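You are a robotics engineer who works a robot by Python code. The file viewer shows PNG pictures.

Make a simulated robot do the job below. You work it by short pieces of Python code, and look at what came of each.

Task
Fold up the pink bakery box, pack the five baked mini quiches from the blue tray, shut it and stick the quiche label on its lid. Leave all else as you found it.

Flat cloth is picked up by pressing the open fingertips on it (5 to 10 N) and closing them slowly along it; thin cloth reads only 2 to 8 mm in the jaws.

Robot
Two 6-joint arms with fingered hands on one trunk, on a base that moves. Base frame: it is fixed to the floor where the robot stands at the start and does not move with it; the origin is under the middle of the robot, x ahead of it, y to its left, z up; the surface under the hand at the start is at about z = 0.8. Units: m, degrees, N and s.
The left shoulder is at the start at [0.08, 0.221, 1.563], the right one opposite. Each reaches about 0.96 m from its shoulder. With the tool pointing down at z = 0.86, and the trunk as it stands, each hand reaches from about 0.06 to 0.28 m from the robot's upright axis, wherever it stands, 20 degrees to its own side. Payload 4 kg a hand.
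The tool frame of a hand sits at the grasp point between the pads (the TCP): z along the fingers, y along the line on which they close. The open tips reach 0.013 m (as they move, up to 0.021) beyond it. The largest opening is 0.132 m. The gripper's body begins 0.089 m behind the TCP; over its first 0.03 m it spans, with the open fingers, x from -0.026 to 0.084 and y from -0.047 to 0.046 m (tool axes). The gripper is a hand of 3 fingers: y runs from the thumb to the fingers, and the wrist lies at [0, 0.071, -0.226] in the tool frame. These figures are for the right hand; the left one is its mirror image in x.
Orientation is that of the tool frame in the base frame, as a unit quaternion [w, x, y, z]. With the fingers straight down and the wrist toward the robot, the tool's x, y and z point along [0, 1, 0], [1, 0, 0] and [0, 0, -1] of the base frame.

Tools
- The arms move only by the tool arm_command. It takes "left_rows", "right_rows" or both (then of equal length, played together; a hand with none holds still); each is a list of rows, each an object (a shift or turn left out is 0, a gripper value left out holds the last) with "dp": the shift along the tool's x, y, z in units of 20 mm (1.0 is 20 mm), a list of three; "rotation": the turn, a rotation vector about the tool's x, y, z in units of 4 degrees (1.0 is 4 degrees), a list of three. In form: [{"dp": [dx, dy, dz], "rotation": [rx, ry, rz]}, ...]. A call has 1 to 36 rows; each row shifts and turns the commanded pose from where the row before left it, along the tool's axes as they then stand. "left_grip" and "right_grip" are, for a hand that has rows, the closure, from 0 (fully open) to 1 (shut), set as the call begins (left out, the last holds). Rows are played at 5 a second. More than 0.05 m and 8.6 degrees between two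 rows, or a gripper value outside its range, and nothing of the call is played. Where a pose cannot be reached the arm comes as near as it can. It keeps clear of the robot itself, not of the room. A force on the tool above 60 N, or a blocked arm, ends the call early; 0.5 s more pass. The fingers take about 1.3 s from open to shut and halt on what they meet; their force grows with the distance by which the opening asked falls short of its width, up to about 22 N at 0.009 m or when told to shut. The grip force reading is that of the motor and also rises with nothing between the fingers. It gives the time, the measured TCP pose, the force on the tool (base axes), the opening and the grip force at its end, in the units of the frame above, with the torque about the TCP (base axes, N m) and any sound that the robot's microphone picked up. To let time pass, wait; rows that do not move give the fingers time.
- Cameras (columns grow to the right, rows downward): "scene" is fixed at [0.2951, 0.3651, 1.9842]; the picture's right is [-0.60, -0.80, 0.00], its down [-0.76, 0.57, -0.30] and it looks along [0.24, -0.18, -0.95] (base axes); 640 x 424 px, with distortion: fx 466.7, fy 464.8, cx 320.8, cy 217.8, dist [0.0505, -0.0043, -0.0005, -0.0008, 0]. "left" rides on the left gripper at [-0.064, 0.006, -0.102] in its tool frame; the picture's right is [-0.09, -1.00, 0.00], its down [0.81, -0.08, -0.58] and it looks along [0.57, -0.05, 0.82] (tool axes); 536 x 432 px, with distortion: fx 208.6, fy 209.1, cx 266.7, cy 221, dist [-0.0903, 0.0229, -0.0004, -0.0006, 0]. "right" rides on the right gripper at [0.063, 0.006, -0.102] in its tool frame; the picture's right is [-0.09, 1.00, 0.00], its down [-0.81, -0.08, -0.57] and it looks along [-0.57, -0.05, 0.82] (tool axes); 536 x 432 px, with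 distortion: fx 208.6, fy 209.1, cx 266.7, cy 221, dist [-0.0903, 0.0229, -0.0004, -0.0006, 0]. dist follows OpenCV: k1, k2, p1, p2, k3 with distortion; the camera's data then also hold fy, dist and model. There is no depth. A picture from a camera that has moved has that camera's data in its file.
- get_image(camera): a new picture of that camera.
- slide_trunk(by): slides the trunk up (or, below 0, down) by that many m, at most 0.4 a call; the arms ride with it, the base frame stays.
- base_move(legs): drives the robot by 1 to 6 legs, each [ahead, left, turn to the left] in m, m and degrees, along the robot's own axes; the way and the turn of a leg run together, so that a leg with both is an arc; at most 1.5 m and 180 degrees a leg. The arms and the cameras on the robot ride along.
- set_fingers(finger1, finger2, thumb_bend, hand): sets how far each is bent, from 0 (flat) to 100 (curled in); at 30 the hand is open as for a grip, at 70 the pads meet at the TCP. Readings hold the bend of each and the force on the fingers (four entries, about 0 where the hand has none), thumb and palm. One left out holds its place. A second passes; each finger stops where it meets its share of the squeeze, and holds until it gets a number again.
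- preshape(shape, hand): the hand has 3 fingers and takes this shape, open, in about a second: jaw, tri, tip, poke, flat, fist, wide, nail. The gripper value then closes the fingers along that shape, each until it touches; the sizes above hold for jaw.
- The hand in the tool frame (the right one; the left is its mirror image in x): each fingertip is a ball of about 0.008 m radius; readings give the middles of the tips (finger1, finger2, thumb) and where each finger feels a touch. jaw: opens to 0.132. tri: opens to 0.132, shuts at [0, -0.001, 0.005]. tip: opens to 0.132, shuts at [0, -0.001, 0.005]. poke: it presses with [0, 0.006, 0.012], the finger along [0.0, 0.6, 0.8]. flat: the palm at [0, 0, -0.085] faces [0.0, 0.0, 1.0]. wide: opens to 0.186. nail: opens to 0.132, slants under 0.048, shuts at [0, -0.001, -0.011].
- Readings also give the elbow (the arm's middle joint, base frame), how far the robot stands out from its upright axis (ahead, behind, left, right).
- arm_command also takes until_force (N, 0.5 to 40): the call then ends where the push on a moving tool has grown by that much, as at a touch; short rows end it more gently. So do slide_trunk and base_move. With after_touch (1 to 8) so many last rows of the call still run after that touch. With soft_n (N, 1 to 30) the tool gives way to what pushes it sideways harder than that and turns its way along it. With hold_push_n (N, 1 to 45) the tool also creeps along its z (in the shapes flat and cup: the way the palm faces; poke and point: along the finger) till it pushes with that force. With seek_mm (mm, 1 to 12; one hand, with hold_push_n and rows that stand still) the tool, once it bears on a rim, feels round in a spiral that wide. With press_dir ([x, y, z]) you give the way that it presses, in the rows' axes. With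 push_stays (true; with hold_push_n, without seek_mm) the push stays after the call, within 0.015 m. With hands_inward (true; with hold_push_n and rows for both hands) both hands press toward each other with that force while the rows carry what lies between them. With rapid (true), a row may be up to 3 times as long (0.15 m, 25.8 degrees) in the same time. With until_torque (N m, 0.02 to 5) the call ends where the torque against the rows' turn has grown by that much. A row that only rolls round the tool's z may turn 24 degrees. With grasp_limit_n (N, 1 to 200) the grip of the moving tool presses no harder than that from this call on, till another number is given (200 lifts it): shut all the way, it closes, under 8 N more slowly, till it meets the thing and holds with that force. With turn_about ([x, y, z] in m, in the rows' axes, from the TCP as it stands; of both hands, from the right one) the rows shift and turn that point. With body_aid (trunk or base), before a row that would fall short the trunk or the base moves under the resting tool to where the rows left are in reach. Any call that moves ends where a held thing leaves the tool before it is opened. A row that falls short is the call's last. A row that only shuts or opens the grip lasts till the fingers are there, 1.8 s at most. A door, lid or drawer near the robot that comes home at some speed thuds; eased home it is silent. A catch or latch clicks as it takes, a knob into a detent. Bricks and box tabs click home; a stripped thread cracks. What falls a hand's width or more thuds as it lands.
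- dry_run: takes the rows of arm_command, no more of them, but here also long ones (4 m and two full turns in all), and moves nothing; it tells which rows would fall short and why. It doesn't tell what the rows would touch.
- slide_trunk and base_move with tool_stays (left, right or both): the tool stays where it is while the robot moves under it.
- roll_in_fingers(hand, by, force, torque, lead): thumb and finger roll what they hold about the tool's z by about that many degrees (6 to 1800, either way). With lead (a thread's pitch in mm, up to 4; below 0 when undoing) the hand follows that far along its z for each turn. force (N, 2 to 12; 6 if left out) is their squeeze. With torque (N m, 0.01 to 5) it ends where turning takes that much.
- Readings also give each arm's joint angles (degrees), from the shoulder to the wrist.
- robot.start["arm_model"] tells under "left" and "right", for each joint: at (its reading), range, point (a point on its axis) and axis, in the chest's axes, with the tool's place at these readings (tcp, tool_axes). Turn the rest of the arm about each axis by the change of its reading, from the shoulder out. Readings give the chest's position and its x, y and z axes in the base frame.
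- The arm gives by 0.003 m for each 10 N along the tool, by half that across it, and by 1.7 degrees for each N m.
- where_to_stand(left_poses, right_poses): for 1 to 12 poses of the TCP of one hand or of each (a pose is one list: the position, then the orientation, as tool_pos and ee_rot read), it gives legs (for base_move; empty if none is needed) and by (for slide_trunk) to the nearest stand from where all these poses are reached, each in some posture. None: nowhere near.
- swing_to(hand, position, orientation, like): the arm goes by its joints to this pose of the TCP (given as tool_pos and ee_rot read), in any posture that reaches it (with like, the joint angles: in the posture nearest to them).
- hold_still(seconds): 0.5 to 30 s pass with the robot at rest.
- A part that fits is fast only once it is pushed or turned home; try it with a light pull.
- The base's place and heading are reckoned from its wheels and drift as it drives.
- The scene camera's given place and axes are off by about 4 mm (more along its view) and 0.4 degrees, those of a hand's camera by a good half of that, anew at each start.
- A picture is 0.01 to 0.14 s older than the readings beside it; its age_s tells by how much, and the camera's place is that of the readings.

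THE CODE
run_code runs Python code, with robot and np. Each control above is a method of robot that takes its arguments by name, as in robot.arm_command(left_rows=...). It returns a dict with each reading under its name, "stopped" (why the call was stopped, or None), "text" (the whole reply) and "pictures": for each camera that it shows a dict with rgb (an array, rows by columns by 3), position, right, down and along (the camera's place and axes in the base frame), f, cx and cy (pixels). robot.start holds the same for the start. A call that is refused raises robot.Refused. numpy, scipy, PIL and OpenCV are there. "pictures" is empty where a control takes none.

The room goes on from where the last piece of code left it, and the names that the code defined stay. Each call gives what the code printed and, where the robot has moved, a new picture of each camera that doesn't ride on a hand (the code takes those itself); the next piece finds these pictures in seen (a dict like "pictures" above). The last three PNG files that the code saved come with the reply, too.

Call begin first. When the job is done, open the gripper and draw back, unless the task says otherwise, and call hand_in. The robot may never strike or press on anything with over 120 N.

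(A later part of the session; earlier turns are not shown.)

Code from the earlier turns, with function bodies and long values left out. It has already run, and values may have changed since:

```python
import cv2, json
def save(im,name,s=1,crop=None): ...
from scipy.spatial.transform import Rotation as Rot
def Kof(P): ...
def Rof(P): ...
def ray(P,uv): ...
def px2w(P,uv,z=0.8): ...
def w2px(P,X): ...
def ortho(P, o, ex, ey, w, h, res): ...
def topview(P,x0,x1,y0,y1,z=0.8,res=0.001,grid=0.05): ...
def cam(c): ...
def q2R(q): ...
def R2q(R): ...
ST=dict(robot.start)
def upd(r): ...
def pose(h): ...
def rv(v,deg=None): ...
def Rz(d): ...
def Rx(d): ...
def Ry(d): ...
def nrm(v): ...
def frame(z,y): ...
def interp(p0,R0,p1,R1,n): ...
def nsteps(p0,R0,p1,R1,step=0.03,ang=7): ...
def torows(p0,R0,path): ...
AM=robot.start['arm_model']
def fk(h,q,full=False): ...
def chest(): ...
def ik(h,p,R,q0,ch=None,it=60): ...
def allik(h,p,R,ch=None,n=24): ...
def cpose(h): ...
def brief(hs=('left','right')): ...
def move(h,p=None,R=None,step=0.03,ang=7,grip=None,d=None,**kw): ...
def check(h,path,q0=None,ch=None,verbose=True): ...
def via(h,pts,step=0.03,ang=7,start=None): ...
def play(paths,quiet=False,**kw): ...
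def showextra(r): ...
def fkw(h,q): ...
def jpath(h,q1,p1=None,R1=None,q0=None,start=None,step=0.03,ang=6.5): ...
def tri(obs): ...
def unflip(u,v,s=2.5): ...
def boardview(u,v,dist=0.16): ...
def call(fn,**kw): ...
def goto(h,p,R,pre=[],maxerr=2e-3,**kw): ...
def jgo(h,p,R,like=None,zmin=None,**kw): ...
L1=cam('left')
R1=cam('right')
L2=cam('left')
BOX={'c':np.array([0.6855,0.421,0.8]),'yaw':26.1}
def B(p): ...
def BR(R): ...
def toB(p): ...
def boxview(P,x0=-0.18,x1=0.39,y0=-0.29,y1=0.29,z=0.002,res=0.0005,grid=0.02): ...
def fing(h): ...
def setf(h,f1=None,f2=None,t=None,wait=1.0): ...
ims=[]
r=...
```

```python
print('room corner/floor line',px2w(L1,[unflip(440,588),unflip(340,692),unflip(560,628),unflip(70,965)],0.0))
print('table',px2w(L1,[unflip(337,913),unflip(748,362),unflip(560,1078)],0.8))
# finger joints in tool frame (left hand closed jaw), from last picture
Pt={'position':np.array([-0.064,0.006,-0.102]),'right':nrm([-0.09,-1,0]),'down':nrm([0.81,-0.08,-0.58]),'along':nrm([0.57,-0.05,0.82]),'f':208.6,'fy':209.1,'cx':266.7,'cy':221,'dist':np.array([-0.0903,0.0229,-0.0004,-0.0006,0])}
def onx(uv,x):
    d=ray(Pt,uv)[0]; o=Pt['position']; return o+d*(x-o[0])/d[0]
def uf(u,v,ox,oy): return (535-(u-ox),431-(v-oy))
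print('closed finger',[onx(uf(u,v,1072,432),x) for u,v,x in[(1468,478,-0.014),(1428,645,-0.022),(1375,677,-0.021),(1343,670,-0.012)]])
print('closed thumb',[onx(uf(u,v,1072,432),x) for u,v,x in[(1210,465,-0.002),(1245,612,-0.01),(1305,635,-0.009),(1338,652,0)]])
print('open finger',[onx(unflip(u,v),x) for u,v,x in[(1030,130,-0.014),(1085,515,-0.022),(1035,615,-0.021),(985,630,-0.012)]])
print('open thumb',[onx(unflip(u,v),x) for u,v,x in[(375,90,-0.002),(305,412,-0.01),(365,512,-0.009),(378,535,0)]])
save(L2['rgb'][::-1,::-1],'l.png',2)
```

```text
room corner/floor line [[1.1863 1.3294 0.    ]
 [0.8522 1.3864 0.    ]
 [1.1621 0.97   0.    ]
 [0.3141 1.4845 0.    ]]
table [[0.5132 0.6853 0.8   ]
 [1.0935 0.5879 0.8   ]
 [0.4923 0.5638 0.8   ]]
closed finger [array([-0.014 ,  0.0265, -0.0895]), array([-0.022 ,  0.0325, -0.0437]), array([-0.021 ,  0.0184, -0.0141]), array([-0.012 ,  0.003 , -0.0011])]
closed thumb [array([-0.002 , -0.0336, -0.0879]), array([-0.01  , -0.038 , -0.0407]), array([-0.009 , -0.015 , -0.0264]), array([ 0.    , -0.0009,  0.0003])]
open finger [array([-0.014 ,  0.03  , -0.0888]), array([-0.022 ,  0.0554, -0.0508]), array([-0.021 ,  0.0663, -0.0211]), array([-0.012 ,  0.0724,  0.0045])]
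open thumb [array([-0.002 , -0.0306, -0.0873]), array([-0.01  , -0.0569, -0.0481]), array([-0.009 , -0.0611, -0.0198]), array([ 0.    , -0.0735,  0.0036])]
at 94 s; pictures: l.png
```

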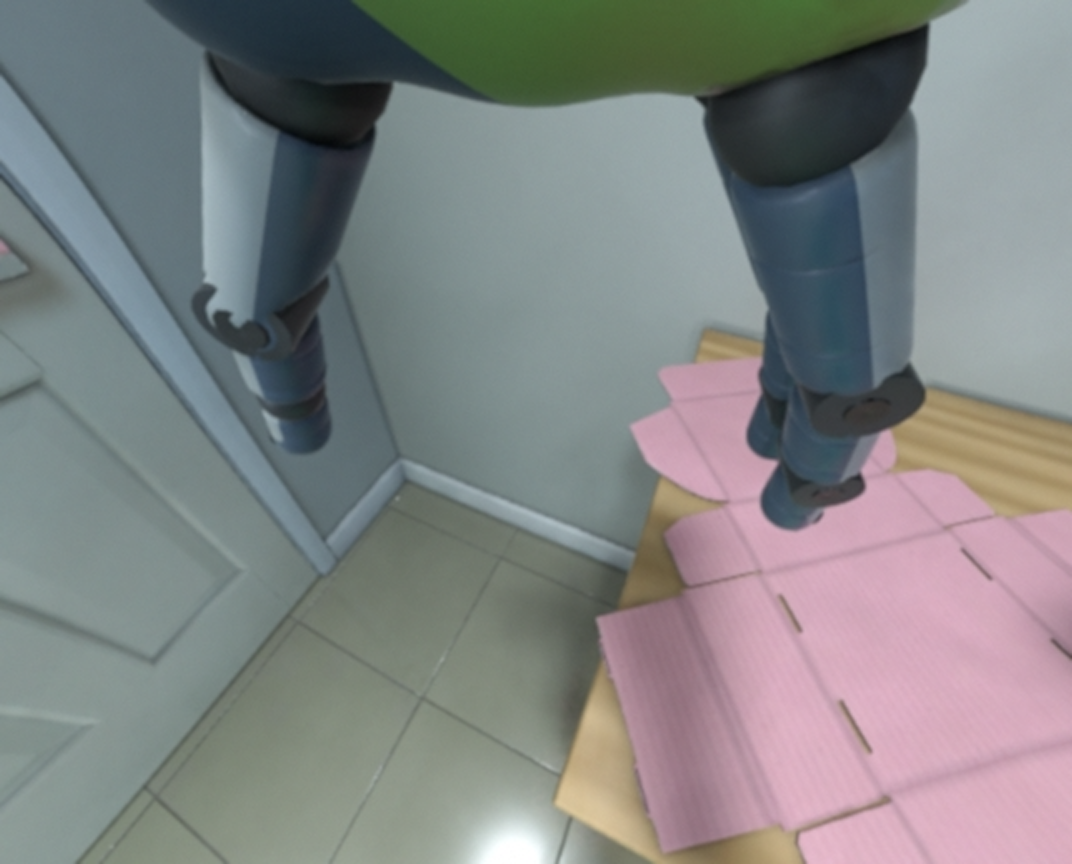

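```python
TC=np.array([0.512,0.686,0.8]); TY=-9.0
def T(p): return TC+np.array(p,float)@Rz(TY).T
def toT(p): return (np.array(p,float)-TC)@Rz(TY)
ANG=dict(F=0,Bk=0,eFL=0,eFR=0,eBL=0,eBR=0,SL=0,SR=0,pL=0,pR=0,iL=0,iR=0,lid=0,dL=0,dR=0,tk=0)
def fold(fr,o2,d2,a):
    # fr=(origin,e1,e2,n) parent's frame; child hinge at o2 (2d), outward direction d2, folded by a toward n. child's frame: e1 outward, e2 along the hinge
    o,e1,e2,n=fr; oo=o+e1*o2[0]+e2*o2[1]; d=e1*d2[0]+e2*d2[1]
    h=e2 if d2[1]==0 else e1
    c,s=np.cos(np.radians(a)),np.sin(np.radians(a))
    return (oo,d*c+n*s,h,n*c-d*s)
EAR=[(0,3),(71,3),(71,55),(48,68),(0,71)]; DUST=[(0,2),(20,8),(35,20),(65,65),(65,122),(0,143)]
def frames(A):
    fr={}; fr['base']=(np.array([0,0,1.]),np.array([1.,0,0]),np.array([0,1.,0]),np.array([0,0,1.]))
    fr['F']=fold(fr['base'],(-77,0),(-1,0),A['F']); fr['Bk']=fold(fr['base'],(77,0),(1,0),A['Bk'])
    fr['lid']=fold(fr['Bk'],(73,0),(1,0),A['lid']); fr['tk']=fold(fr['lid'],(150,0),(1,0),A['tk'])
    for s,k in((1,'L'),(-1,'R')):
        fr['eF'+k]=fold(fr['F'],(0,s*106.5),(0,s),A['eF'+k]); fr['eB'+k]=fold(fr['Bk'],(0,s*106.5),(0,s),A['eB'+k])
        fr['d'+k]=fold(fr['lid'],(0,s*97),(0,s),A['d'+k])
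        fr['S'+k]=fold(fr['base'],(0,s*110),(0,s),A['S'+k]); fr['p'+k]=fold(fr['S'+k],(73,0),(1,0),A['p'+k]); fr['i'+k]=fold(fr['p'+k],(8,0),(1,0),A['i'+k])
    return fr
def rect(l,w,w2=None): w2=w if w2 is None else w2; return [(0,-w),(l,-w2),(l,w2),(0,w)]
SH={'base':[(-77,-110),(77,-110),(77,110),(-77,110)],'F':rect(73,106.5),'Bk':rect(73,106.5),'lid':rect(150,97),'tk':[(0,-92),(48,-92),(62,-86),(68,-72),(68,72),(62,86),(48,92),(0,92)]}
for k in 'LR': SH.update({'eF'+k:EAR,'eB'+k:EAR,'d'+k:DUST,'S'+k:rect(73,78),'p'+k:rect(8,75),'i'+k:rect(70,75,71)})
def ppt(name,a,b,c=0,A=None):
    o,e1,e2,n=frames(ANG if A is None else A)[name]; return (o+e1*a+e2*b+n*c)/1000
def polys(A=None):
    fr=frames(ANG if A is None else A)
    return {k:np.array([fr[k][0]+fr[k][1]*a+fr[k][2]*b for a,b in SH[k]])/1000 for k in SH}
def overlay(P,A=None,s=2.5,flip=False,crop=None,only=None,pts=None):
    im=cv2.resize(P['rgb'],None,fx=s,fy=s,interpolation=cv2.INTER_CUBIC); ov=im.copy()
    PL=polys(A)
    for sy in(1,-1):
        for sx in (1,-1): PL['slot%d%d'%(sx,sy)]=np.array([[sx*25,sy*102,1],[sx*56,sy*102,1]])/1000
    for k,pl in PL.items():
        if only is not None and k not in only and not k.startswith('slot'): continue
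        pl=B(pl); X=np.concatenate([np.linspace(pl[i],pl[(i+1)%len(pl)],12) for i in range(len(pl))])
        uv=(w2px(P,X)+.5)*s-.5
        for a,b in zip(uv[:-1],uv[1:]):
            if min(a.min(),b.min())>-3000 and max(a.max(),b.max())<5000: cv2.line(ov,tuple(np.round(a*8).astype(int).tolist()),tuple(np.round(b*8).astype(int).tolist()),(0,255,60),1,cv2.LINE_AA,3)
    if pts is not None:
        for a in (w2px(P,pts)+.5)*s-.5: cv2.circle(ov,(int(a[0]),int(a[1])),4,(255,0,0),-1)
    im=cv2.addWeighted(im,0.3,ov,0.7,0)
    if crop is not None: x0,y0,x1,y1=[int(v*s) for v in crop]; im=im[y0:y1,x0:x1]
    return np.ascontiguousarray(im[::-1,::-1]) if flip else im
def handcaps(h,p,R,ty=0.074,th=None,elbow=None):
    th=ty if th is None else th; m=1 if h=='right' else -1; C=[]
    def chain(y,sg,x):
        s=(y-0.002)/(0.074-0.002); tz=0.004-max(0,y-0.078)*0.7
        pip=np.array([0.035+0.021*s,-0.042-0.008*s+(tz-0.004)*0.4]); dip=np.array([0.017+0.049*s,-0.018-0.003*s+(tz-0.004)*0.8])
        P_=[(0.027,-0.095),pip,dip,(y,tz)]
        for a,b,r_ in zip(P_[:-1],P_[1:],(0.012,0.0095,0.008)): C.append(([x,sg*a[0],a[1]],[x,sg*b[0],b[1]],r_))
    chain(ty,1,0.012); chain(ty,1,-0.012); chain(th,-1,0)
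    C+=[([0,-0.018,-0.112],[0,0.018,-0.112],0.029),([0,0,-0.135],[0,0.0707,-0.2256],0.045),([m*0.063,-0.01,-0.11],[m*0.063,0.02,-0.11],0.022),([0,0.0707,-0.2256],[0,0.0707,-0.2256],0.065)]
    C=[(p+R@np.array(a),p+R@np.array(b),r_) for a,b,r_ in C]
    if elbow is not None: C.append((C[-1][0],elbow,0.055))
    return C
def spheres(C):
    X=[];Rr=[];I=[]
    for i,(a,b,r_) in enumerate(C):
        n=max(2,int(np.linalg.norm(b-a)/(r_*0.5))+1); X.append(np.linspace(a,b,n)); Rr+= [r_]*n; I+=[i]*n
    return np.concatenate(X),np.array(Rr),np.array(I)
CN=['f1a','f1b','f1tip','f2a','f2b','f2tip','tha','thb','thtip','palm','neck','cam','wrist','forearm']
def dist_poly(X,fr,sh):
    o,e1,e2,n=fr; d=X*1000-o; uv=np.c_[d@e1,d@e2]; w=d@n; sh=np.array(sh,float); dm=np.full(len(X),1e9); sg=[]
    for i in range(len(sh)):
        a,b=sh[i],sh[(i+1)%len(sh)]; t=np.clip((uv-a)@(b-a)/((b-a)@(b-a)),0,1); dm=np.minimum(dm,np.linalg.norm(uv-a-t[:,None]*(b-a),axis=1))
        sg.append((b-a)[0]*(uv-a)[:,1]-(b-a)[1]*(uv-a)[:,0])
    sg=np.array(sg); ins=(sg>=0).all(0)|(sg<=0).all(0); dm[ins]=0
    return (np.sqrt(dm**2+w**2)-1)/1000
def clear(C,A=None,C2=None,thr=0.012):
    X,Rr,I=spheres(C); out={}; fr=frames(ANG if A is None else A); Xb=toB(X)
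    for k in SH:
        d=dist_poly(Xb,fr[k],SH[k])-Rr; j=d.argmin()
        if d[j]<thr: out[k]=(CN[I[j]],round(d[j]*1000))
    Xt=toT(X); q=np.c_[np.maximum(0,-Xt[:,0]),np.maximum(0,Xt[:,1]),np.maximum(0,Xt[:,2])]; d=np.linalg.norm(q,axis=1)-Rr; j=d.argmin()
    if d[j]<thr: out['table']=(CN[I[j]],round(d[j]*1000))
    if C2 is not None:
        X2,R2,I2=spheres(C2); D=np.linalg.norm(X[:,None]-X2[None],axis=2)-Rr[:,None]-R2[None]; j,k=np.unravel_index(D.argmin(),D.shape)
        if D[j,k]<0.03: out['other']=(CN[I[j]],CN[I2[k]],round(D[j,k]*1000))
    return out
BOX['c']=B([-0.002,0,0])
save(overlay(R1,flip=True),'a.png'); save(overlay(L1,flip=True),'b.png')
print(toT(BOX['c']))
```

```text
[ 0.2112 -0.2357  0.    ]
at 94 s; pictures: a.png, b.png
```

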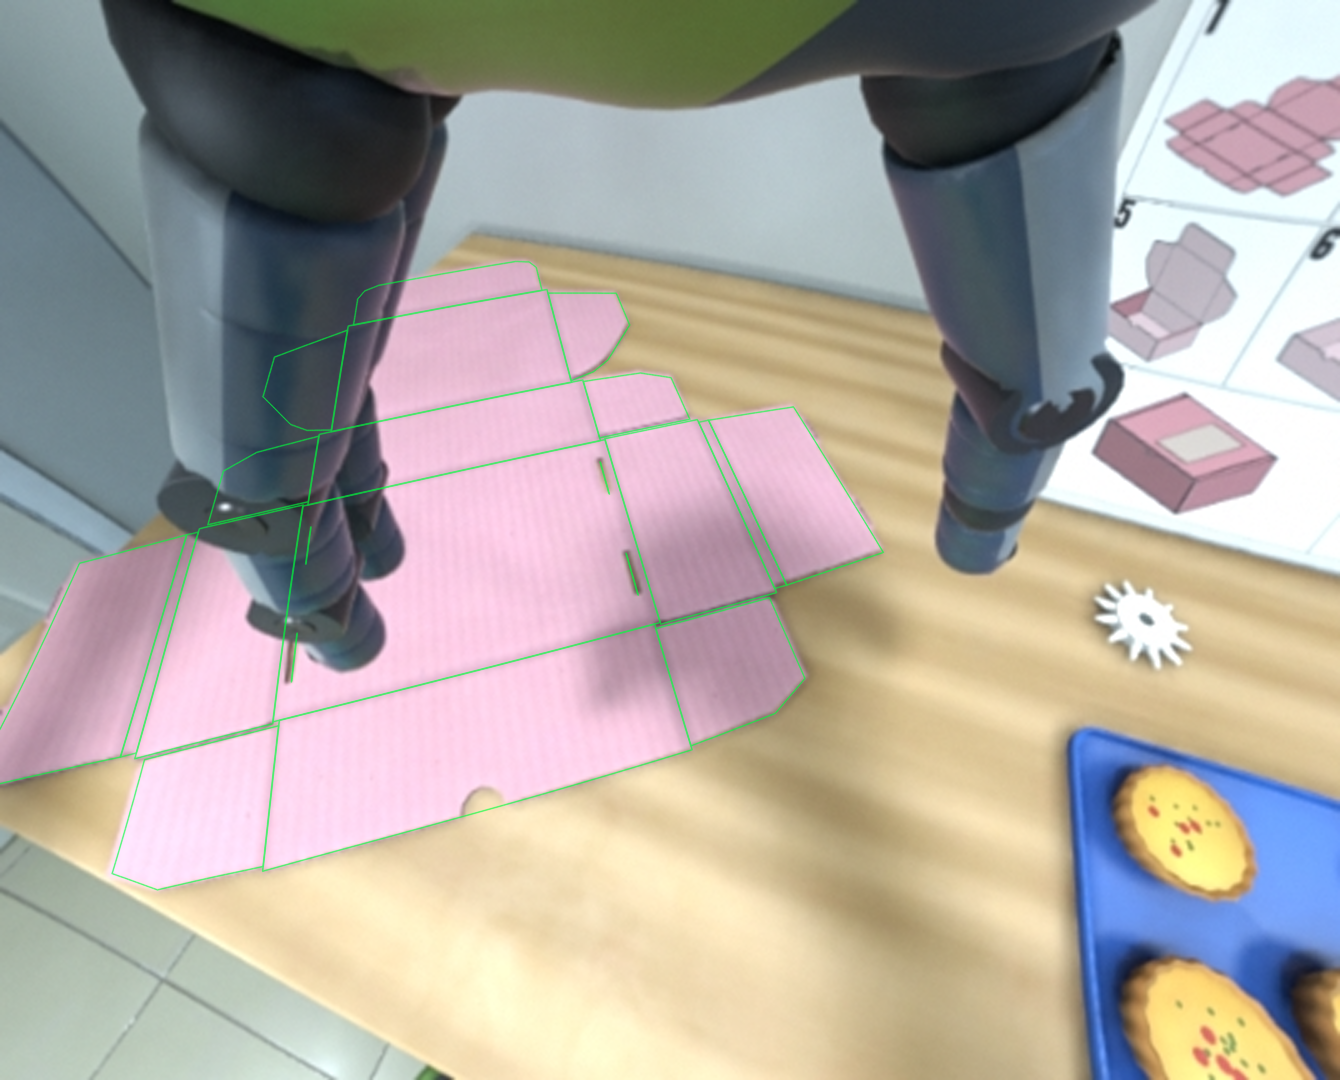

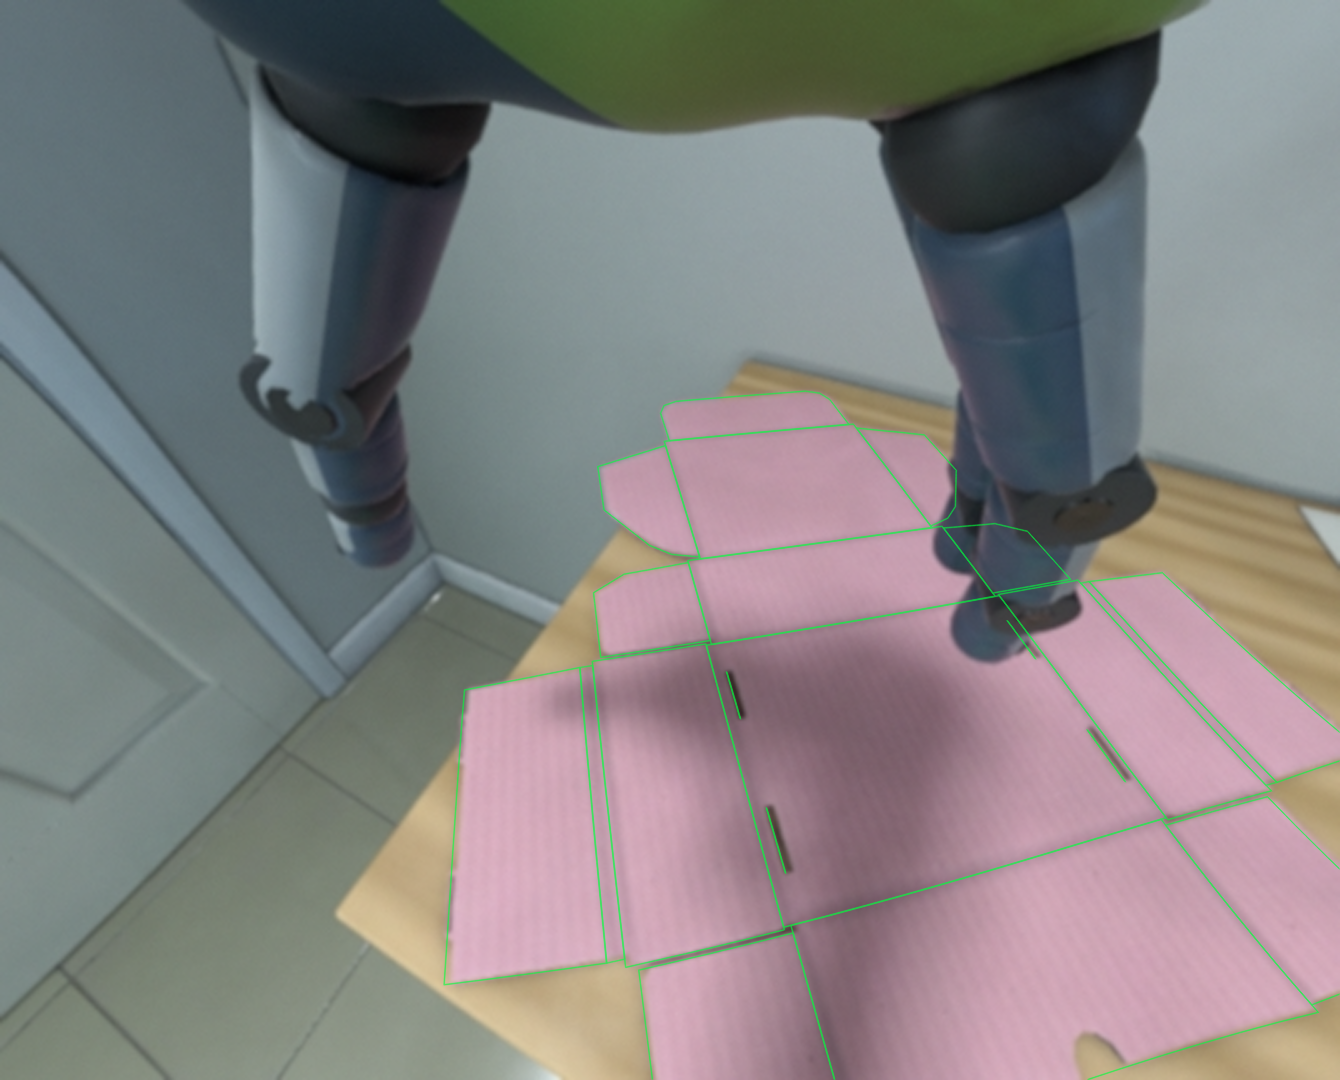

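```python
def margin(h,q):
    lim=np.array(AM[h]['range']); m=np.minimum(q-lim[:,0],lim[:,1]-q); m[2]=999; return m.min()
keys=[('right',(0,-0.05,0.014),(0,0.3,-0.95),(-1,0,0)),
('right',(0.16,-0.12,0.014),(0,0,-1),(-0.82,-0.57,0)),
('left',(0.21,0.13,-0.01),(0.3,-0.95,0),(0,0,-1)),
('left',(0.21,0.13,-0.01),(0.3,-0.95,0),(-1,0,0)),
('left',(0.0,0.13,0.12),(0.3,-0.95,0),(-1,0,0)),
('left',(-0.13,0.05,0.0),(0.77,0,-0.64),(-0.64,0,-0.77)),
('left',(-0.04,0.05,0.04),(0.2,0,-1),(-1,0,0)),
('left',(0,0.17,0),(0,-0.77,-0.64),(0,0.64,-0.77)),
('left',(0,0.11,0.03),(0,0,-1),(0,1,0)),
('left',(0,0.11,0.03),(0,0,-1),(0,-1,0)),
('right',(0,-0.11,0.03),(0,0.4,-1),(0,1,0)),
('right',(0,-0.11,0.03),(0,-0.4,-1),(0,-1,0)),
('right',(0.08,0,0.27),(0.8,0.3,-0.5),(-1,0,0)),
('left',(0.08,0.13,0.15),(0.5,-0.8,-0.3),(-1,0,0))]
q0={'left':np.array([10,0,0,100,0,-50,0.]),'right':np.array([10,0,0,100,0,-50,0.])}
for D in (0.48,0.55,0.62):
  for H in (1.2,1.3,1.4,1.5):
    ch=(np.array([-D,0,H-0.8]),np.eye(3)); o=[]
    for h,p,z,y in keys:
        s=allik(h,p,frame(z,y),ch,n=5); 
        o.append('%3d/%3d'%max([(margin(h,q),abs(q[5])) for q in s]) if s else '   -   ')
    print(D,H,' '.join(o))
```

```text
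0.48 1.2  16/ 88   1/ 86    -     64/ 45  22/ 56  14/ 72  10/ 90   3/111    -       -       -       -      8/ 65  16/ 52
0.48 1.3  15/ 71   2/ 72    -     31/ 51  37/ 53  31/ 72  21/ 73   2/112   7/107    -       -      2/111  14/ 52  28/ 39
0.48 1.4  15/ 54   4/ 57    -       -     54/ 54  34/ 73  32/ 58   3/111  20/ 94   2/112   9/105   1/ 95  25/ 41  43/ 31
0.48 1.5  14/ 37  12/ 39    -       -     55/ 59  34/ 76  44/ 44    -     33/ 81  16/ 98  25/ 89   1/ 79  39/ 37  58/ 29
0.55 1.2  14/ 85  17/ 80    -     41/ 44  32/ 53  17/ 54  11/ 86   5/109    -       -       -       -     19/ 60  28/ 50
0.55 1.3  13/ 69  22/ 66    -       -     47/ 49  34/ 53  18/ 70   5/109  10/104    -       -      2/108  24/ 47  32/ 37
0.55 1.4  11/ 53  30/ 50    -       -     64/ 50  44/ 55  25/ 55   8/106  22/ 92   7/107  13/101   1/ 93  34/ 36  54/ 29
0.55 1.5   9/ 35    -       -       -     48/ 56  50/ 61  37/ 40    -     35/ 79  22/ 92  29/ 85   2/ 76  48/ 31  69/ 28
0.62 1.2  12/ 81   3/ 70    -       -     44/ 50  22/ 43   9/ 82   7/107   3/111    -       -       -     31/ 54  31/ 46
0.62 1.3  10/ 66   6/ 54    -       -     59/ 46  39/ 40  15/ 67   8/106  14/100   1/113   4/110   2/102  36/ 42  33/ 35
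0.62 1.4   8/ 49    -       -       -     64/ 48  51/ 43  21/ 52    -     26/ 88  14/100  19/ 95   1/ 87  45/ 32  57/ 27
0.62 1.5   4/ 30    -       -       -     20/ 59  39/ 52  33/ 36    -     34/ 72    -     35/ 75   3/ 66  60/ 26  52/ 28
at 94 s; pictures: none, as the robot has not moved
```

```python
def drive_to(x,y,hd,**kw):
    bx,by,bh_=ST['robot x, y, heading']; d=Rz(-bh_)@np.array([x-bx,y-by,0])
    if abs(hd-bh_)>0.5: legs=[[float(d[0]),float(d[1]),0],[0,0,float(hd-bh_)]]
    else: legs=[[float(d[0]),float(d[1]),0]]
    return call('base_move',legs=legs,**kw)
t=T([-0.45,-0.115,0]); r=drive_to(t[0],t[1],-9)
r=call('slide_trunk',by=-0.13,tool_stays='both')
R2=cam('right'); save(overlay(R2,flip=True),'a.png')
```

```text
t=96.7 stop=None
 L p=[0.5853, 0.9765, 1.0515] F=[-0.4, 0.0, 0.0] w=0.0001 gf=21.3 q=[18, 3, 0, 107, -38, -93, -103]
 R p=[0.531, 0.5265, 0.9795] F=[0.4, -0.1, 0.7] w=0.1320 gf=0.0 q=[-32, 14, 0, 82, -40, -106, -80]
 base [0.0448, 0.6358, -9.0] chest [0.0473, 0.6385, 1.5629]
  !! right hand out of reach, approached as far as the arm can: row 1
t=98.4 stop=None
 L p=[0.5856, 0.9775, 1.0511] F=[-0.5, -0.4, -0.3] w=0.0001 gf=21.9 q=[18, 7, 0, 115, -40, -103, -110]
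 R p=[0.5319, 0.5274, 0.9804] F=[-0.4, -0.2, -0.1] w=0.1320 gf=0.1 q=[-32, 15, 0, 92, -42, -114, -88]
 base [0.0448, 0.6357, -9.0] chest [0.0468, 0.6408, 1.4925]
at 98 s; pictures: scene, a.png
```

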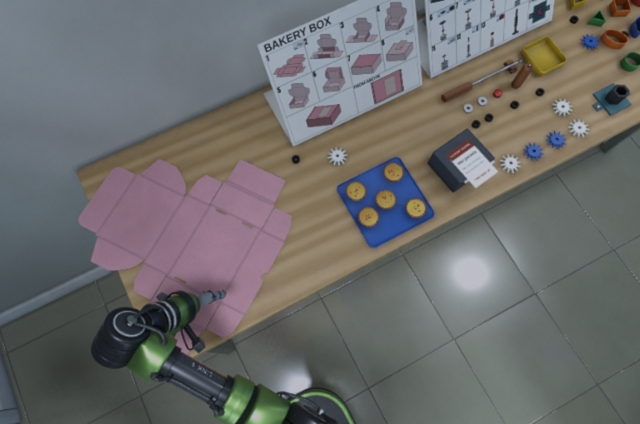

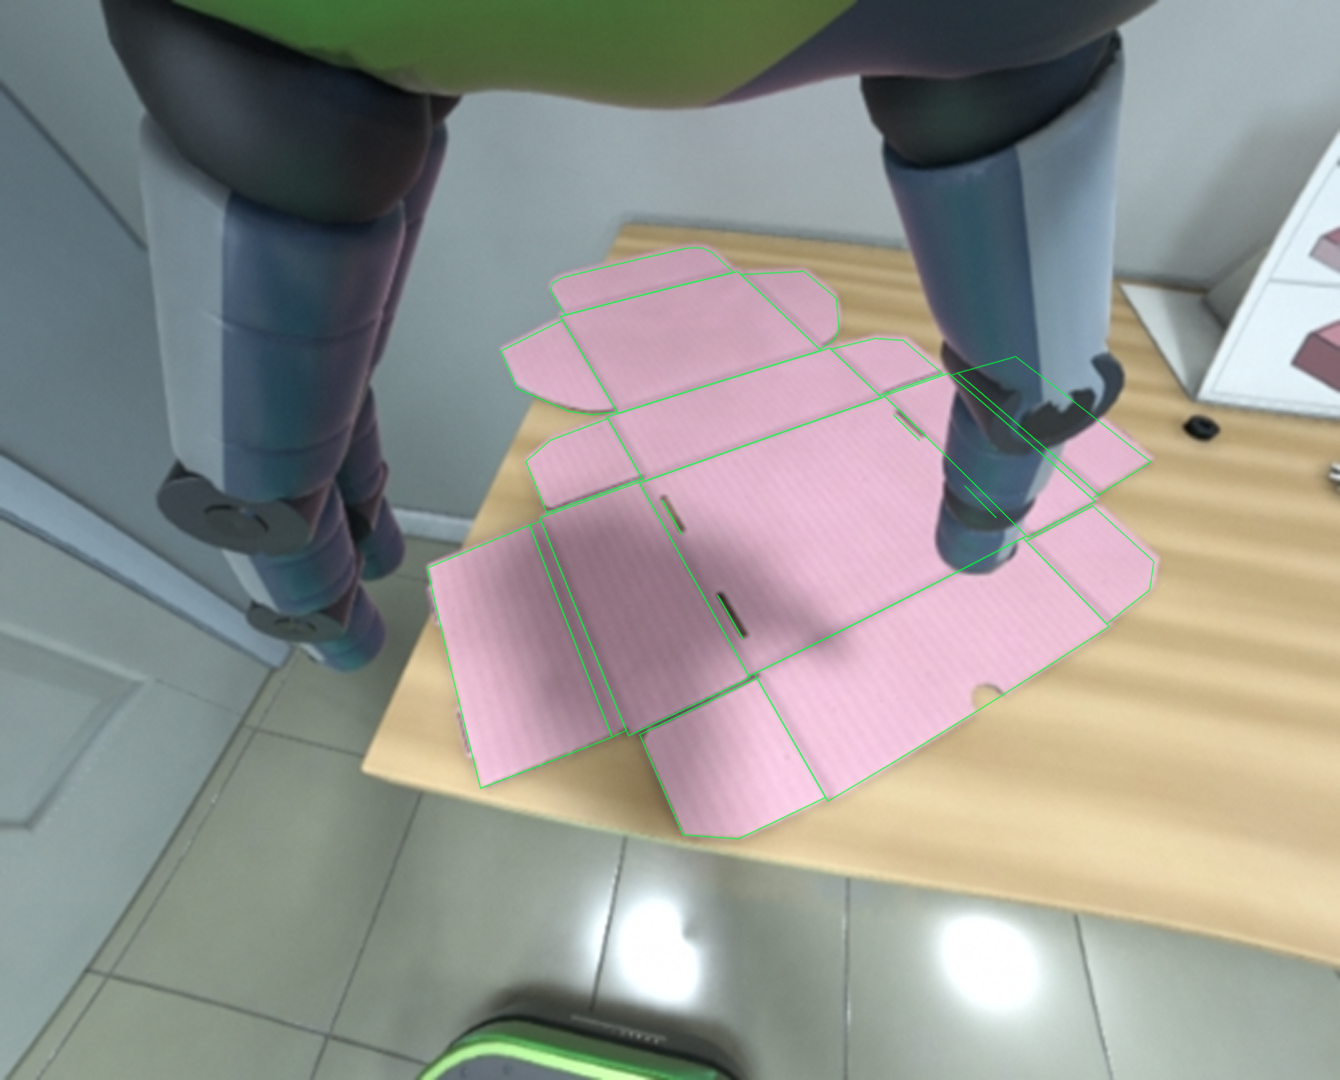

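```python
def fine(h,p,R,tol=0.0012,n=3):
    for i in range(n):
        p0,R0=pose(h); a=np.degrees(np.linalg.norm(Rot.from_matrix(R0.T@R).as_rotvec()))
        if np.linalg.norm(p0-p)<tol and a<0.7: break
        play({h:[(np.array(p),R)]},quiet=True)
    print(' fine err',(pose(h)[0]-p)*1000)
Rh=BR(frame([0,0,-1],[0,1,0]))
r=goto('right',B([0.02,0,0.11]),Rh)
r=call('slide_trunk',by=-0.055)
r=goto('right',B([0.02,0,0.035]),Rh); fine('right',B([0.02,0,0.035]),Rh)
r=move('right',B([0.02,0,0.005]),Rh,step=0.002,until_force=4); print(r['text'])
```

```text
t=100.4 stop=None
 R p=[0.6998, 0.4296, 0.9106] F=[0.0, -1.2, -0.2] w=0.1320 gf=0.0 q=[-17, 35, 0, 49, -39, -75, -100]
t=101.8 stop=None
 L p=[0.5851, 0.975, 0.9983] F=[0.0, 1.4, -0.4] w=0.0001 gf=21.9 q=[18, 7, 0, 115, -39, -102, -110]
 R p=[0.6993, 0.4299, 0.8573] F=[0.7, -0.7, 0.6] w=0.1320 gf=0.1 q=[-17, 35, 0, 50, -39, -74, -100]
 base [0.0448, 0.6358, -9.0] chest [0.0463, 0.6399, 1.438]
t=102.7 stop=None
 R p=[0.7006, 0.4276, 0.8306] F=[0.3, 0.3, -0.6] w=0.1320 gf=0.0 q=[-17, 37, 0, 41, -41, -70, -97]
 fine err [-0.2645 -0.9189 -1.9   ]
  !! right_touch: [[0.0122, 0.0736, 0.0118], [-0.0117, 0.0742, 0.0125], [0.0, -0.0743, 0.012]] | stopped in row 14 (right hand): the force on the tool changed by as much as was asked; the commanded pose now lies on the row's line, as far along as the tool got
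t=108.0 stop=stopped in row 14 (right hand): the force on the tool changed by as much as was asked; the commanded pose now lies on the row's line, as far along as the tool got
 R p=[0.7039, 0.4293, 0.8152] F=[-0.3, -1.1, 1.6] w=0.1320 gf=0.1 q=[-17, 40, 0, 34, -42, -66, -93]
clock: 108.0
left_tool_pos: [0.5855, 0.9749, 0.9978]
left_ee_rot: [-0.002, 0.996, 0.005, 0.084]
left_wrist_force: [-0.3, -0.4, -0.8]
left_torque: [-0.04, 0.0, -0.01]
left_width: 0.0001
left_grip_force: 21.8
left_shape: jaw
left_bend: [73.0, 73.0, 73.0]
left_finger forces: [0.0, 0.0, 0.1, 0.0, 0.1, 0.0]
left_fingertips: [[-0.0121, 0.0009, 0.0041], [0.0132, 0.002, 0.0034], [-0.0006, -0.0021, 0.0009]]
left_joint angles: [17.7, 7.0, 0.0, 115.1, -39.4, -102.4, -110.1]
left_elbow: [0.2392, 0.8571, 1.0691]
right_tool_pos: [0.7039, 0.4293, 0.8152]
right_ee_rot: [0.0, -0.226, 0.974, 0.0]
right_wrist_force: [-0.3, -1.1, 1.6]
right_torque: [0.04, -0.01, 0.01]
right_width: 0.132
right_grip_force: 0.1
right_shape: jaw
right_bend: [30.0, 30.0, 30.0]
right_finger forces: [0.8, 0.7, 0.0, 0.1, 0.7, 0.0]
right_fingertips: [[0.0115, 0.0735, 0.0046], [-0.0115, 0.0738, 0.005], [0.0003, -0.0747, 0.0045]]
right_touch: [[0.0122, 0.0736, 0.0118], [-0.0117, 0.0742, 0.0125], [0.0, -0.0743, 0.012]]
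right_joint angles: [-17.3, 39.6, 0.0, 34.3, -41.9, -66.3, -92.8]
right_elbow: [0.3528, 0.4479, 1.1764]
right joints allow a turn about the tool's z of: [10.0, -60.0]
trunk travel left (down, up): [-0.691, 0.149]
robot x, y, heading: [0.0448, 0.6357, -9.0]
stands out: [0.741, 0.29, 0.47, 0.31]
chest position: [0.0465, 0.6398, 1.4379]
chest axes: [[0.9877, -0.1565, -0.0027], [0.1565, 0.9877, -0.0007], [0.0027, 0.0003, 1.0]]
stopped in row 14 (right hand): the force on the tool changed by as much as was asked; the commanded pose now lies on the row's line, as far along as the tool got
at 108 s; pictures: scene
```

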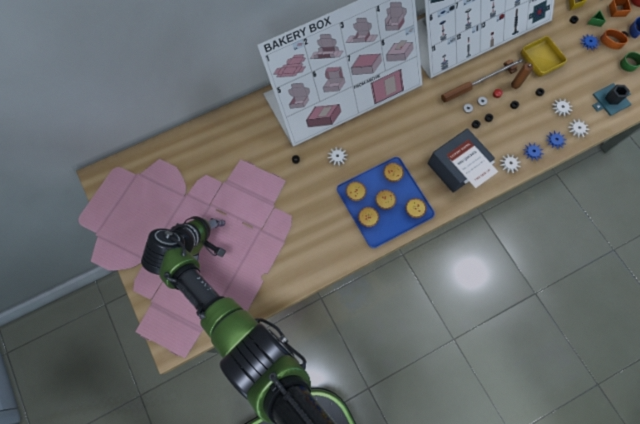

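```python
def slide_box(h,c1,yaw1,push=5,step=0.008,ang=2.5):
    p0,R0=pose(h); pb=toB(p0); Rb0=Rz(-BOX['yaw'])@R0; c0=BOX['c'].copy(); y0=BOX['yaw']
    n=int(max(np.linalg.norm(c1-c0)/step,abs(yaw1-y0)/ang))+1
    pa=[(p0,R0)]*3
    for i in range(1,n+1):
        s=i/n; Rw=Rz(y0+(yaw1-y0)*s); pa.append((c0+(c1-c0)*s+Rw@pb,Rw@Rb0))
    w,m,_=check(h,pa)
    if w>2e-3: return
    r=play({h:pa},hold_push_n=push)
    p1,R1_=pose(h); dR=R1_@R0.T; yaw=y0+np.degrees(np.arctan2(dR[1,0],dR[0,0])); c=p1-Rz(yaw)@pb; c[2]=0.8
    BOX['c']=c; BOX['yaw']=yaw; print('box',toT(c),yaw)
c_goal=T([0.05,-0.115,0])
slide_box('right',(BOX['c']+c_goal)/2,8.5)
save(overlay(cam('right'),flip=True,s=2),'a.png'); save(overlay(cam('scene'),s=3,crop=(40,120,340,424)),'b.png')
```

```text
check right err 0.0001 margin 26.1 [-25.  32.   0.  47. -40. -87. -77.]
  !! right_touch: [[0.0116, 0.0748, 0.012], [-0.0122, 0.0739, 0.0122], [-0.0003, -0.0754, 0.0116]]
t=111.8 stop=None
 R p=[0.6348, 0.4957, 0.8144] F=[0.3, -2.1, 5.1] w=0.1310 gf=0.0 q=[-25, 31, 0, 49, -40, -88, -78]
box [ 0.1297 -0.1748  0.    ] 8.463132235137575
at 112 s; pictures: scene, a.png, b.png
```

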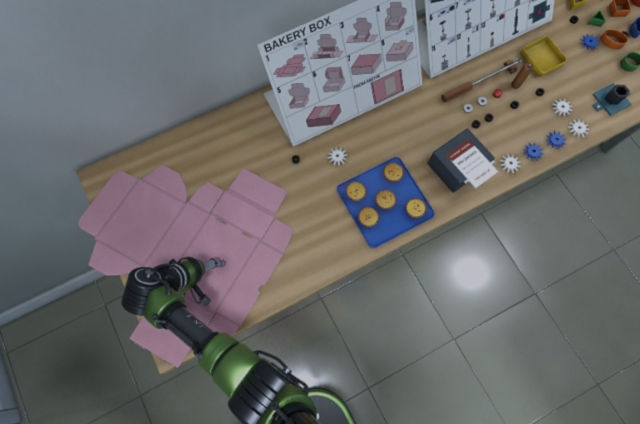

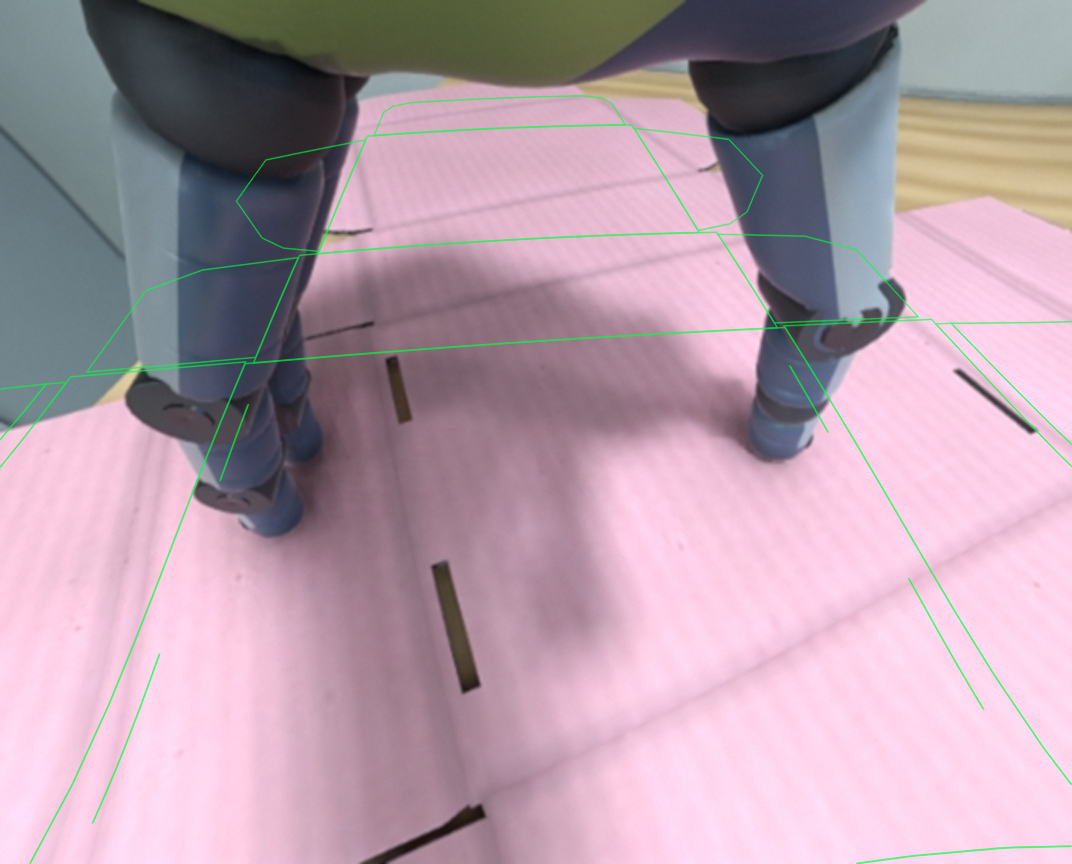

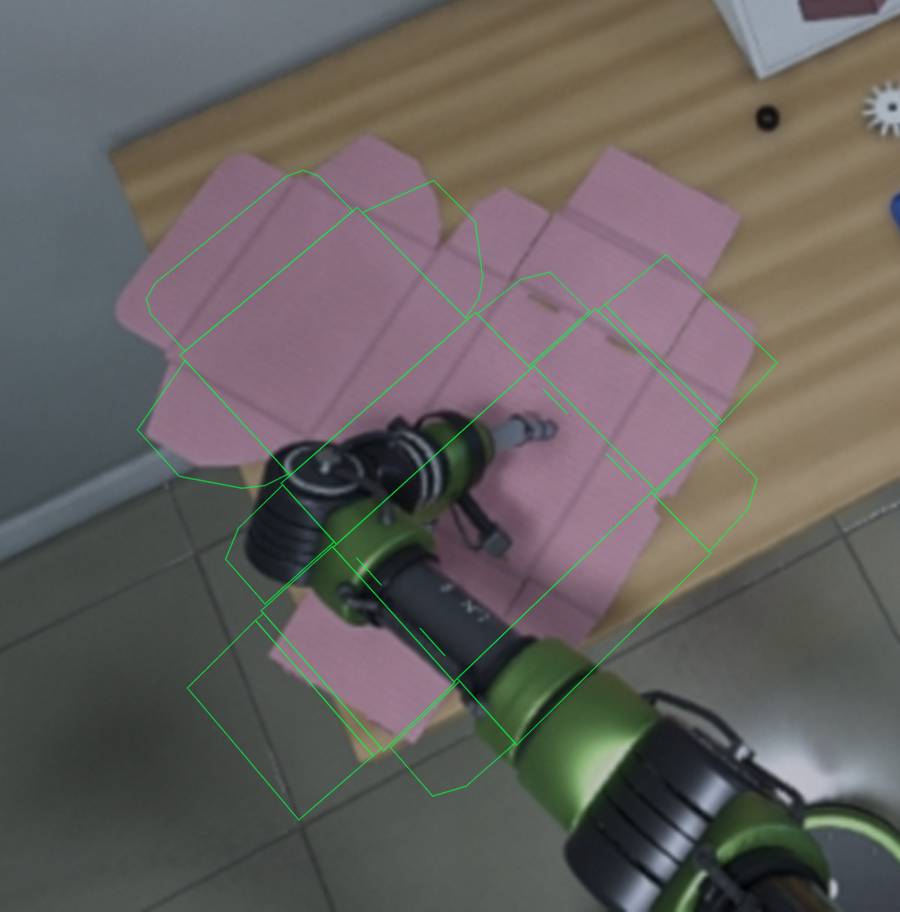

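```python
from scipy.optimize import least_squares, minimize
r=move('right',d=[0,0,0.03]); r=goto('right',T([0.06,-0.2,0.16]),Rz(15)@Ry(-10)@frame([0,0,-1],[0,1,0]))
def getv(k): return {'x':BOX['c'][0]*1000,'y':BOX['c'][1]*1000,'yaw':BOX['yaw']}[k] if k in('x','y','yaw') else ANG[k]
def setv(k,v):
    if k=='x': BOX['c']=np.array([v/1000,BOX['c'][1],BOX['c'][2]])
    elif k=='y': BOX['c']=np.array([BOX['c'][0],v/1000,BOX['c'][2]])
    elif k=='yaw': BOX['yaw']=float(v)
    else: ANG[k]=float(v)
def fitpts(obs,free):
    # obs: (P,uv,panel,a,b)
    def res(v):
        for k,x in zip(free,v): setv(k,x)
        return np.concatenate([w2px(P,B(ppt(n,a,b)))[0]-np.array(uv) for P,uv,n,a,b in obs])
    s=least_squares(res,[getv(k) for k in free]); e=res(s.x)
    print({k:round(getv(k),1) for k in free},'res',np.round(e,1))
def masks(P):
    im=cv2.GaussianBlur(P['rgb'],(0,0),0.7).astype(float)+4; R_,G_,B_=im[...,0],im[...,1],im[...,2]
    pink=(R_/G_>1.09)&(B_/G_>1.02)&(R_>B_*1.02)&(R_>70)
    wood=(R_/G_>1.05)&(B_/G_<0.90)
    return pink,wood
def render(P,s=2,A=None):
    H_,W_=P['rgb'].shape[:2]; m=np.zeros((H_*s,W_*s),np.uint8)
    for k,pl in polys(A).items():
        pl=B(pl); X=np.concatenate([np.linspace(pl[i],pl[(i+1)%len(pl)],5,endpoint=False) for i in range(len(pl))])
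        uv=w2px(P,X); uv=uv[uv[:,0]>-5e3]
        if len(uv)>2: cv2.fillPoly(m,[np.round(((uv+.5)*s-.5)*16).astype(np.int32)],255,cv2.LINE_8,4)
    return cv2.resize(m,(W_,H_),interpolation=cv2.INTER_AREA)/255.
def fitsil(Ps,free,step=4.0,it=40):
    Ms=[masks(P) for P in Ps]
    def cost():
        c=0
        for P,(pk,wd) in zip(Ps,Ms):
            m=render(P); c+=((1-m)*pk).sum()+(m*wd).sum()+0.15*(m*(~pk)).sum()
        return c
    best=cost(); st={k:(step if k!='yaw' else step/4) for k in free}
    for i in range(it):
        for k in free:
            v=getv(k); ok=False
            for sg in(1,-1):
                setv(k,v+sg*st[k]); c=cost()
                if c<best: best=c; ok=True; st[k]*=sg*1.4; break
            if not ok: setv(k,v); st[k]*=0.5
        if max(abs(s) for s in st.values())<0.15: break
    print({k:round(getv(k),1) for k in free},round(best),'T:',toT(BOX['c']))
BOX['c']=np.array([0.668,0.43,0.8]); BOX['yaw']=25
R3=cam('right'); fitsil([R3],['x','y','yaw'])
save(overlay(R3,flip=True,s=2),'a.png'); save(overlay(cam('scene'),s=3,crop=(40,120,340,424)),'b.png')
```

```text
t=112.7 stop=None
 R p=[0.6318, 0.4959, 0.8418] F=[-0.3, -0.6, 0.1] w=0.1308 gf=0.1 q=[-26, 29, 0, 57, -40, -92, -81]
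t=114.5 stop=None
 R p=[0.5425, 0.4765, 0.9628] F=[0.3, 0.3, -0.1] w=0.1307 gf=0.1 q=[-27, 8, 0, 107, -42, -104, -98]
{'x': np.float64(665.8), 'y': np.float64(436.5), 'yaw': 23.7} 1080 T: [ 0.1909 -0.2224  0.    ]
at 115 s; pictures: scene, a.png, b.png
```

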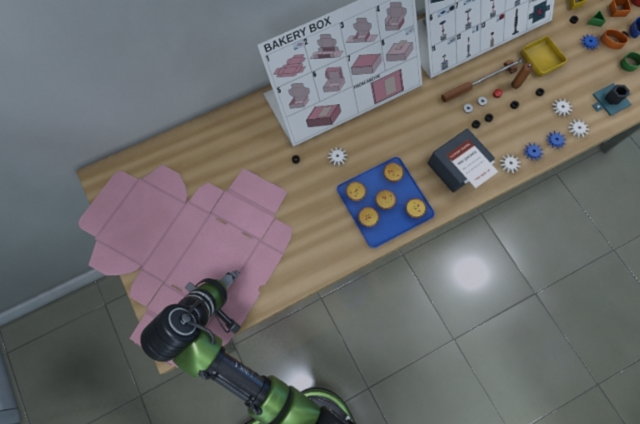

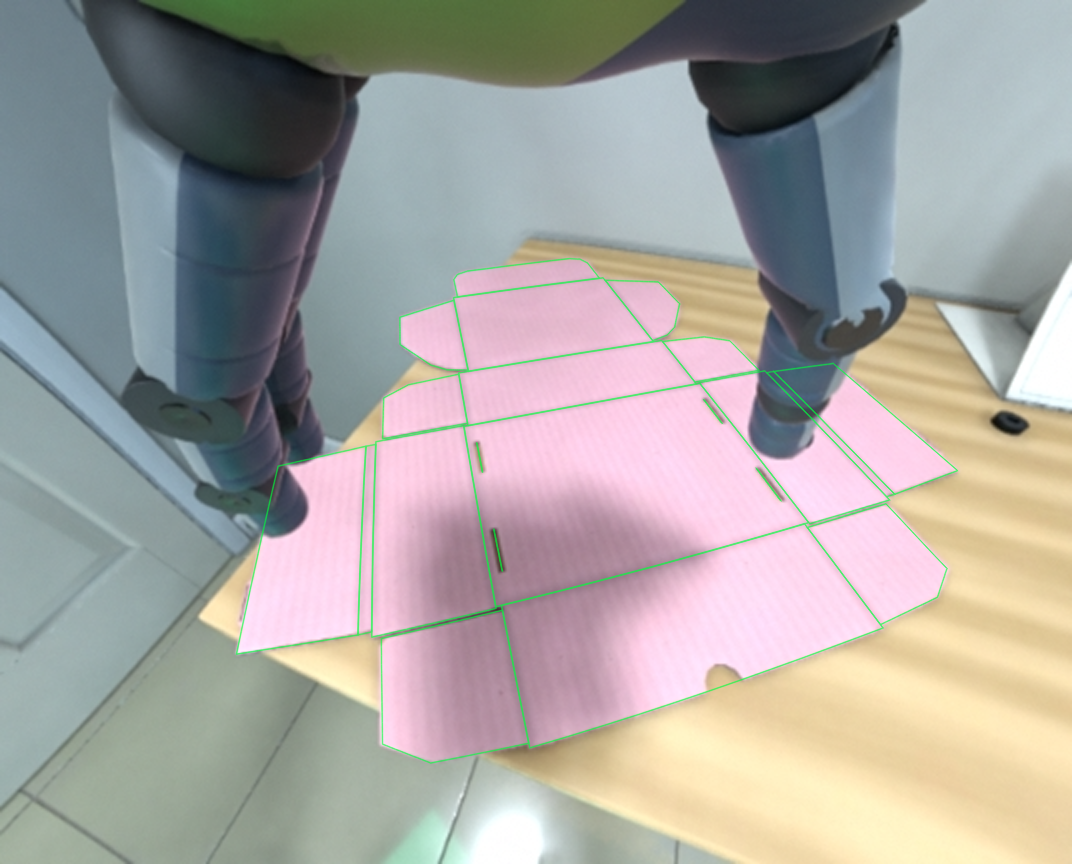

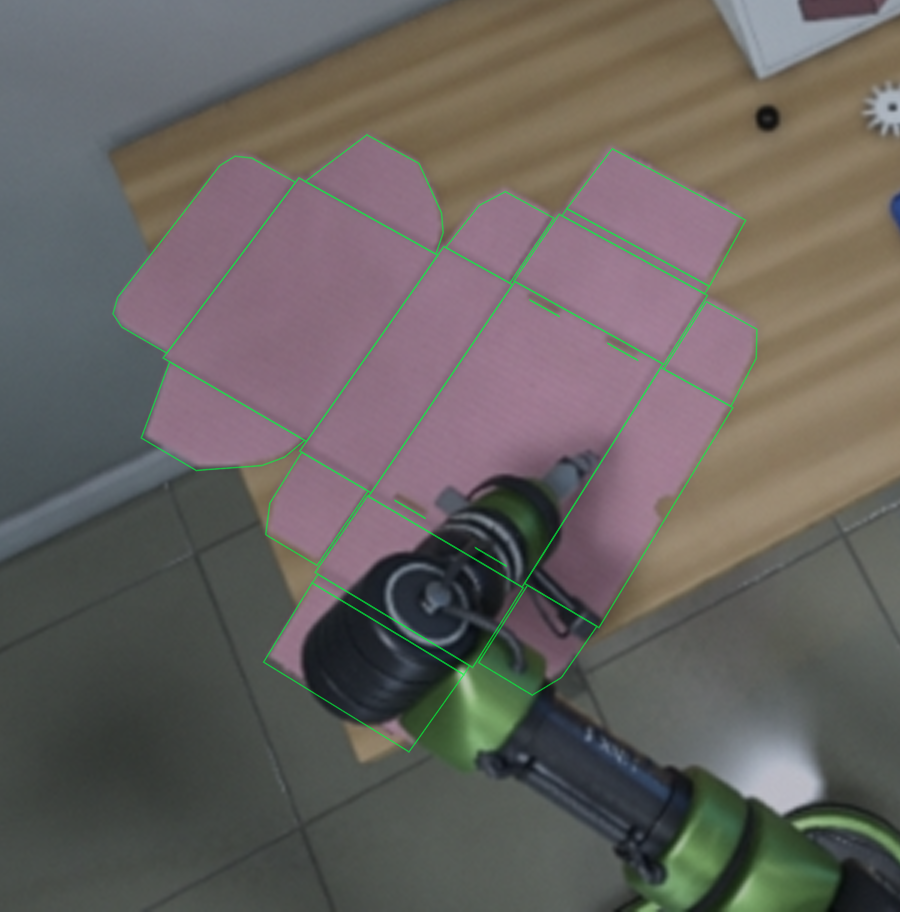

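```python
def chest_at(x,y,hd,H): return (np.array([x,y,H]),Rz(hd))
def tipto(pt,R,tip): return np.array(pt)-R@np.array(tip)
def back_pose(a,r,yb,tilt=35,roll=None,tip=(0,0.034,0.005)):
    # fingertips under the back wall+lid plane at fold angle a, radius r (mm)
    A=dict(ANG); A['Bk']=a
    pt=ppt('Bk',r,yb,-9,A); ro=a if roll is None else roll
    n=np.array([-np.sin(np.radians(ro)),0,np.cos(np.radians(ro))]); t=np.radians(tilt)
    z=np.array([0,-np.cos(t),0])-n*np.sin(t); R=BR(frame(z,-n))
    return tipto(B(pt),R,tip),R
RH=BR(Ry(-35)@frame([0,0,-1],[0,1,0])); PH=B([-0.02,0,0.02])
seq=[(0,163,140,30,0),(15,150,125,25,12),(30,125,75,15,25),(60,125,75,10,45),(90,125,75,5,70),(120,125,75,0,95)]
for xs,ys,hd in [(-0.45,-0.115,-9),(-0.36,-0.115,-9),(-0.36,-0.25,0),(-0.36,-0.35,10)]:
  for H in (1.25,1.32,1.4):
    t=T([xs,ys,0]); ch=chest_at(t[0],t[1],hd,H); o=[]
    for a,r_,yb,ti,ro in seq:
        s=allik('left',*back_pose(a,r_,yb,ti,ro),ch,n=4); o.append(str([round(margin('left',q)) for q in s]))
    s=allik('right',PH,RH,ch,n=4)
    print(xs,ys,hd,H,' '.join(o),'R',[round(margin('right',q)) for q in s])
```

```text
-0.45 -0.115 -9 1.25 [42] [45] [40] [35, 34] [28, 18] [22] R [38]
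-0.45 -0.115 -9 1.32 [] [35] [28] [31, 22] [25, 6] [23] R [47]
-0.45 -0.115 -9 1.4 [] [] [] [1] [22] [24] R [60]
-0.36 -0.115 -9 1.25 [45] [45] [43] [37, 37] [29, 22] [23, 2] R [24]
-0.36 -0.115 -9 1.32 [43] [42] [38] [33, 28] [27, 10] [24] R [33]
-0.36 -0.115 -9 1.4 [10] [36] [23] [27, 14] [24] [25] R [45]
-0.36 -0.25 0 1.25 [32] [32] [29] [22, 22] [13, 13] [5, 0] R [27]
-0.36 -0.25 0 1.32 [10] [28] [23] [18, 18] [10, 10] [5] R [36]
-0.36 -0.25 0 1.4 [] [] [] [12] [7] [7] R [45]
-0.36 -0.35 10 1.25 [] [21] [17] [12, 12] [3, 3] [] R [20]
-0.36 -0.35 10 1.32 [] [] [] [7] [] [] R [27]
-0.36 -0.35 10 1.4 [] [] [] [] [] [] R [36]
at 115 s; pictures: none, as the robot has not moved
```

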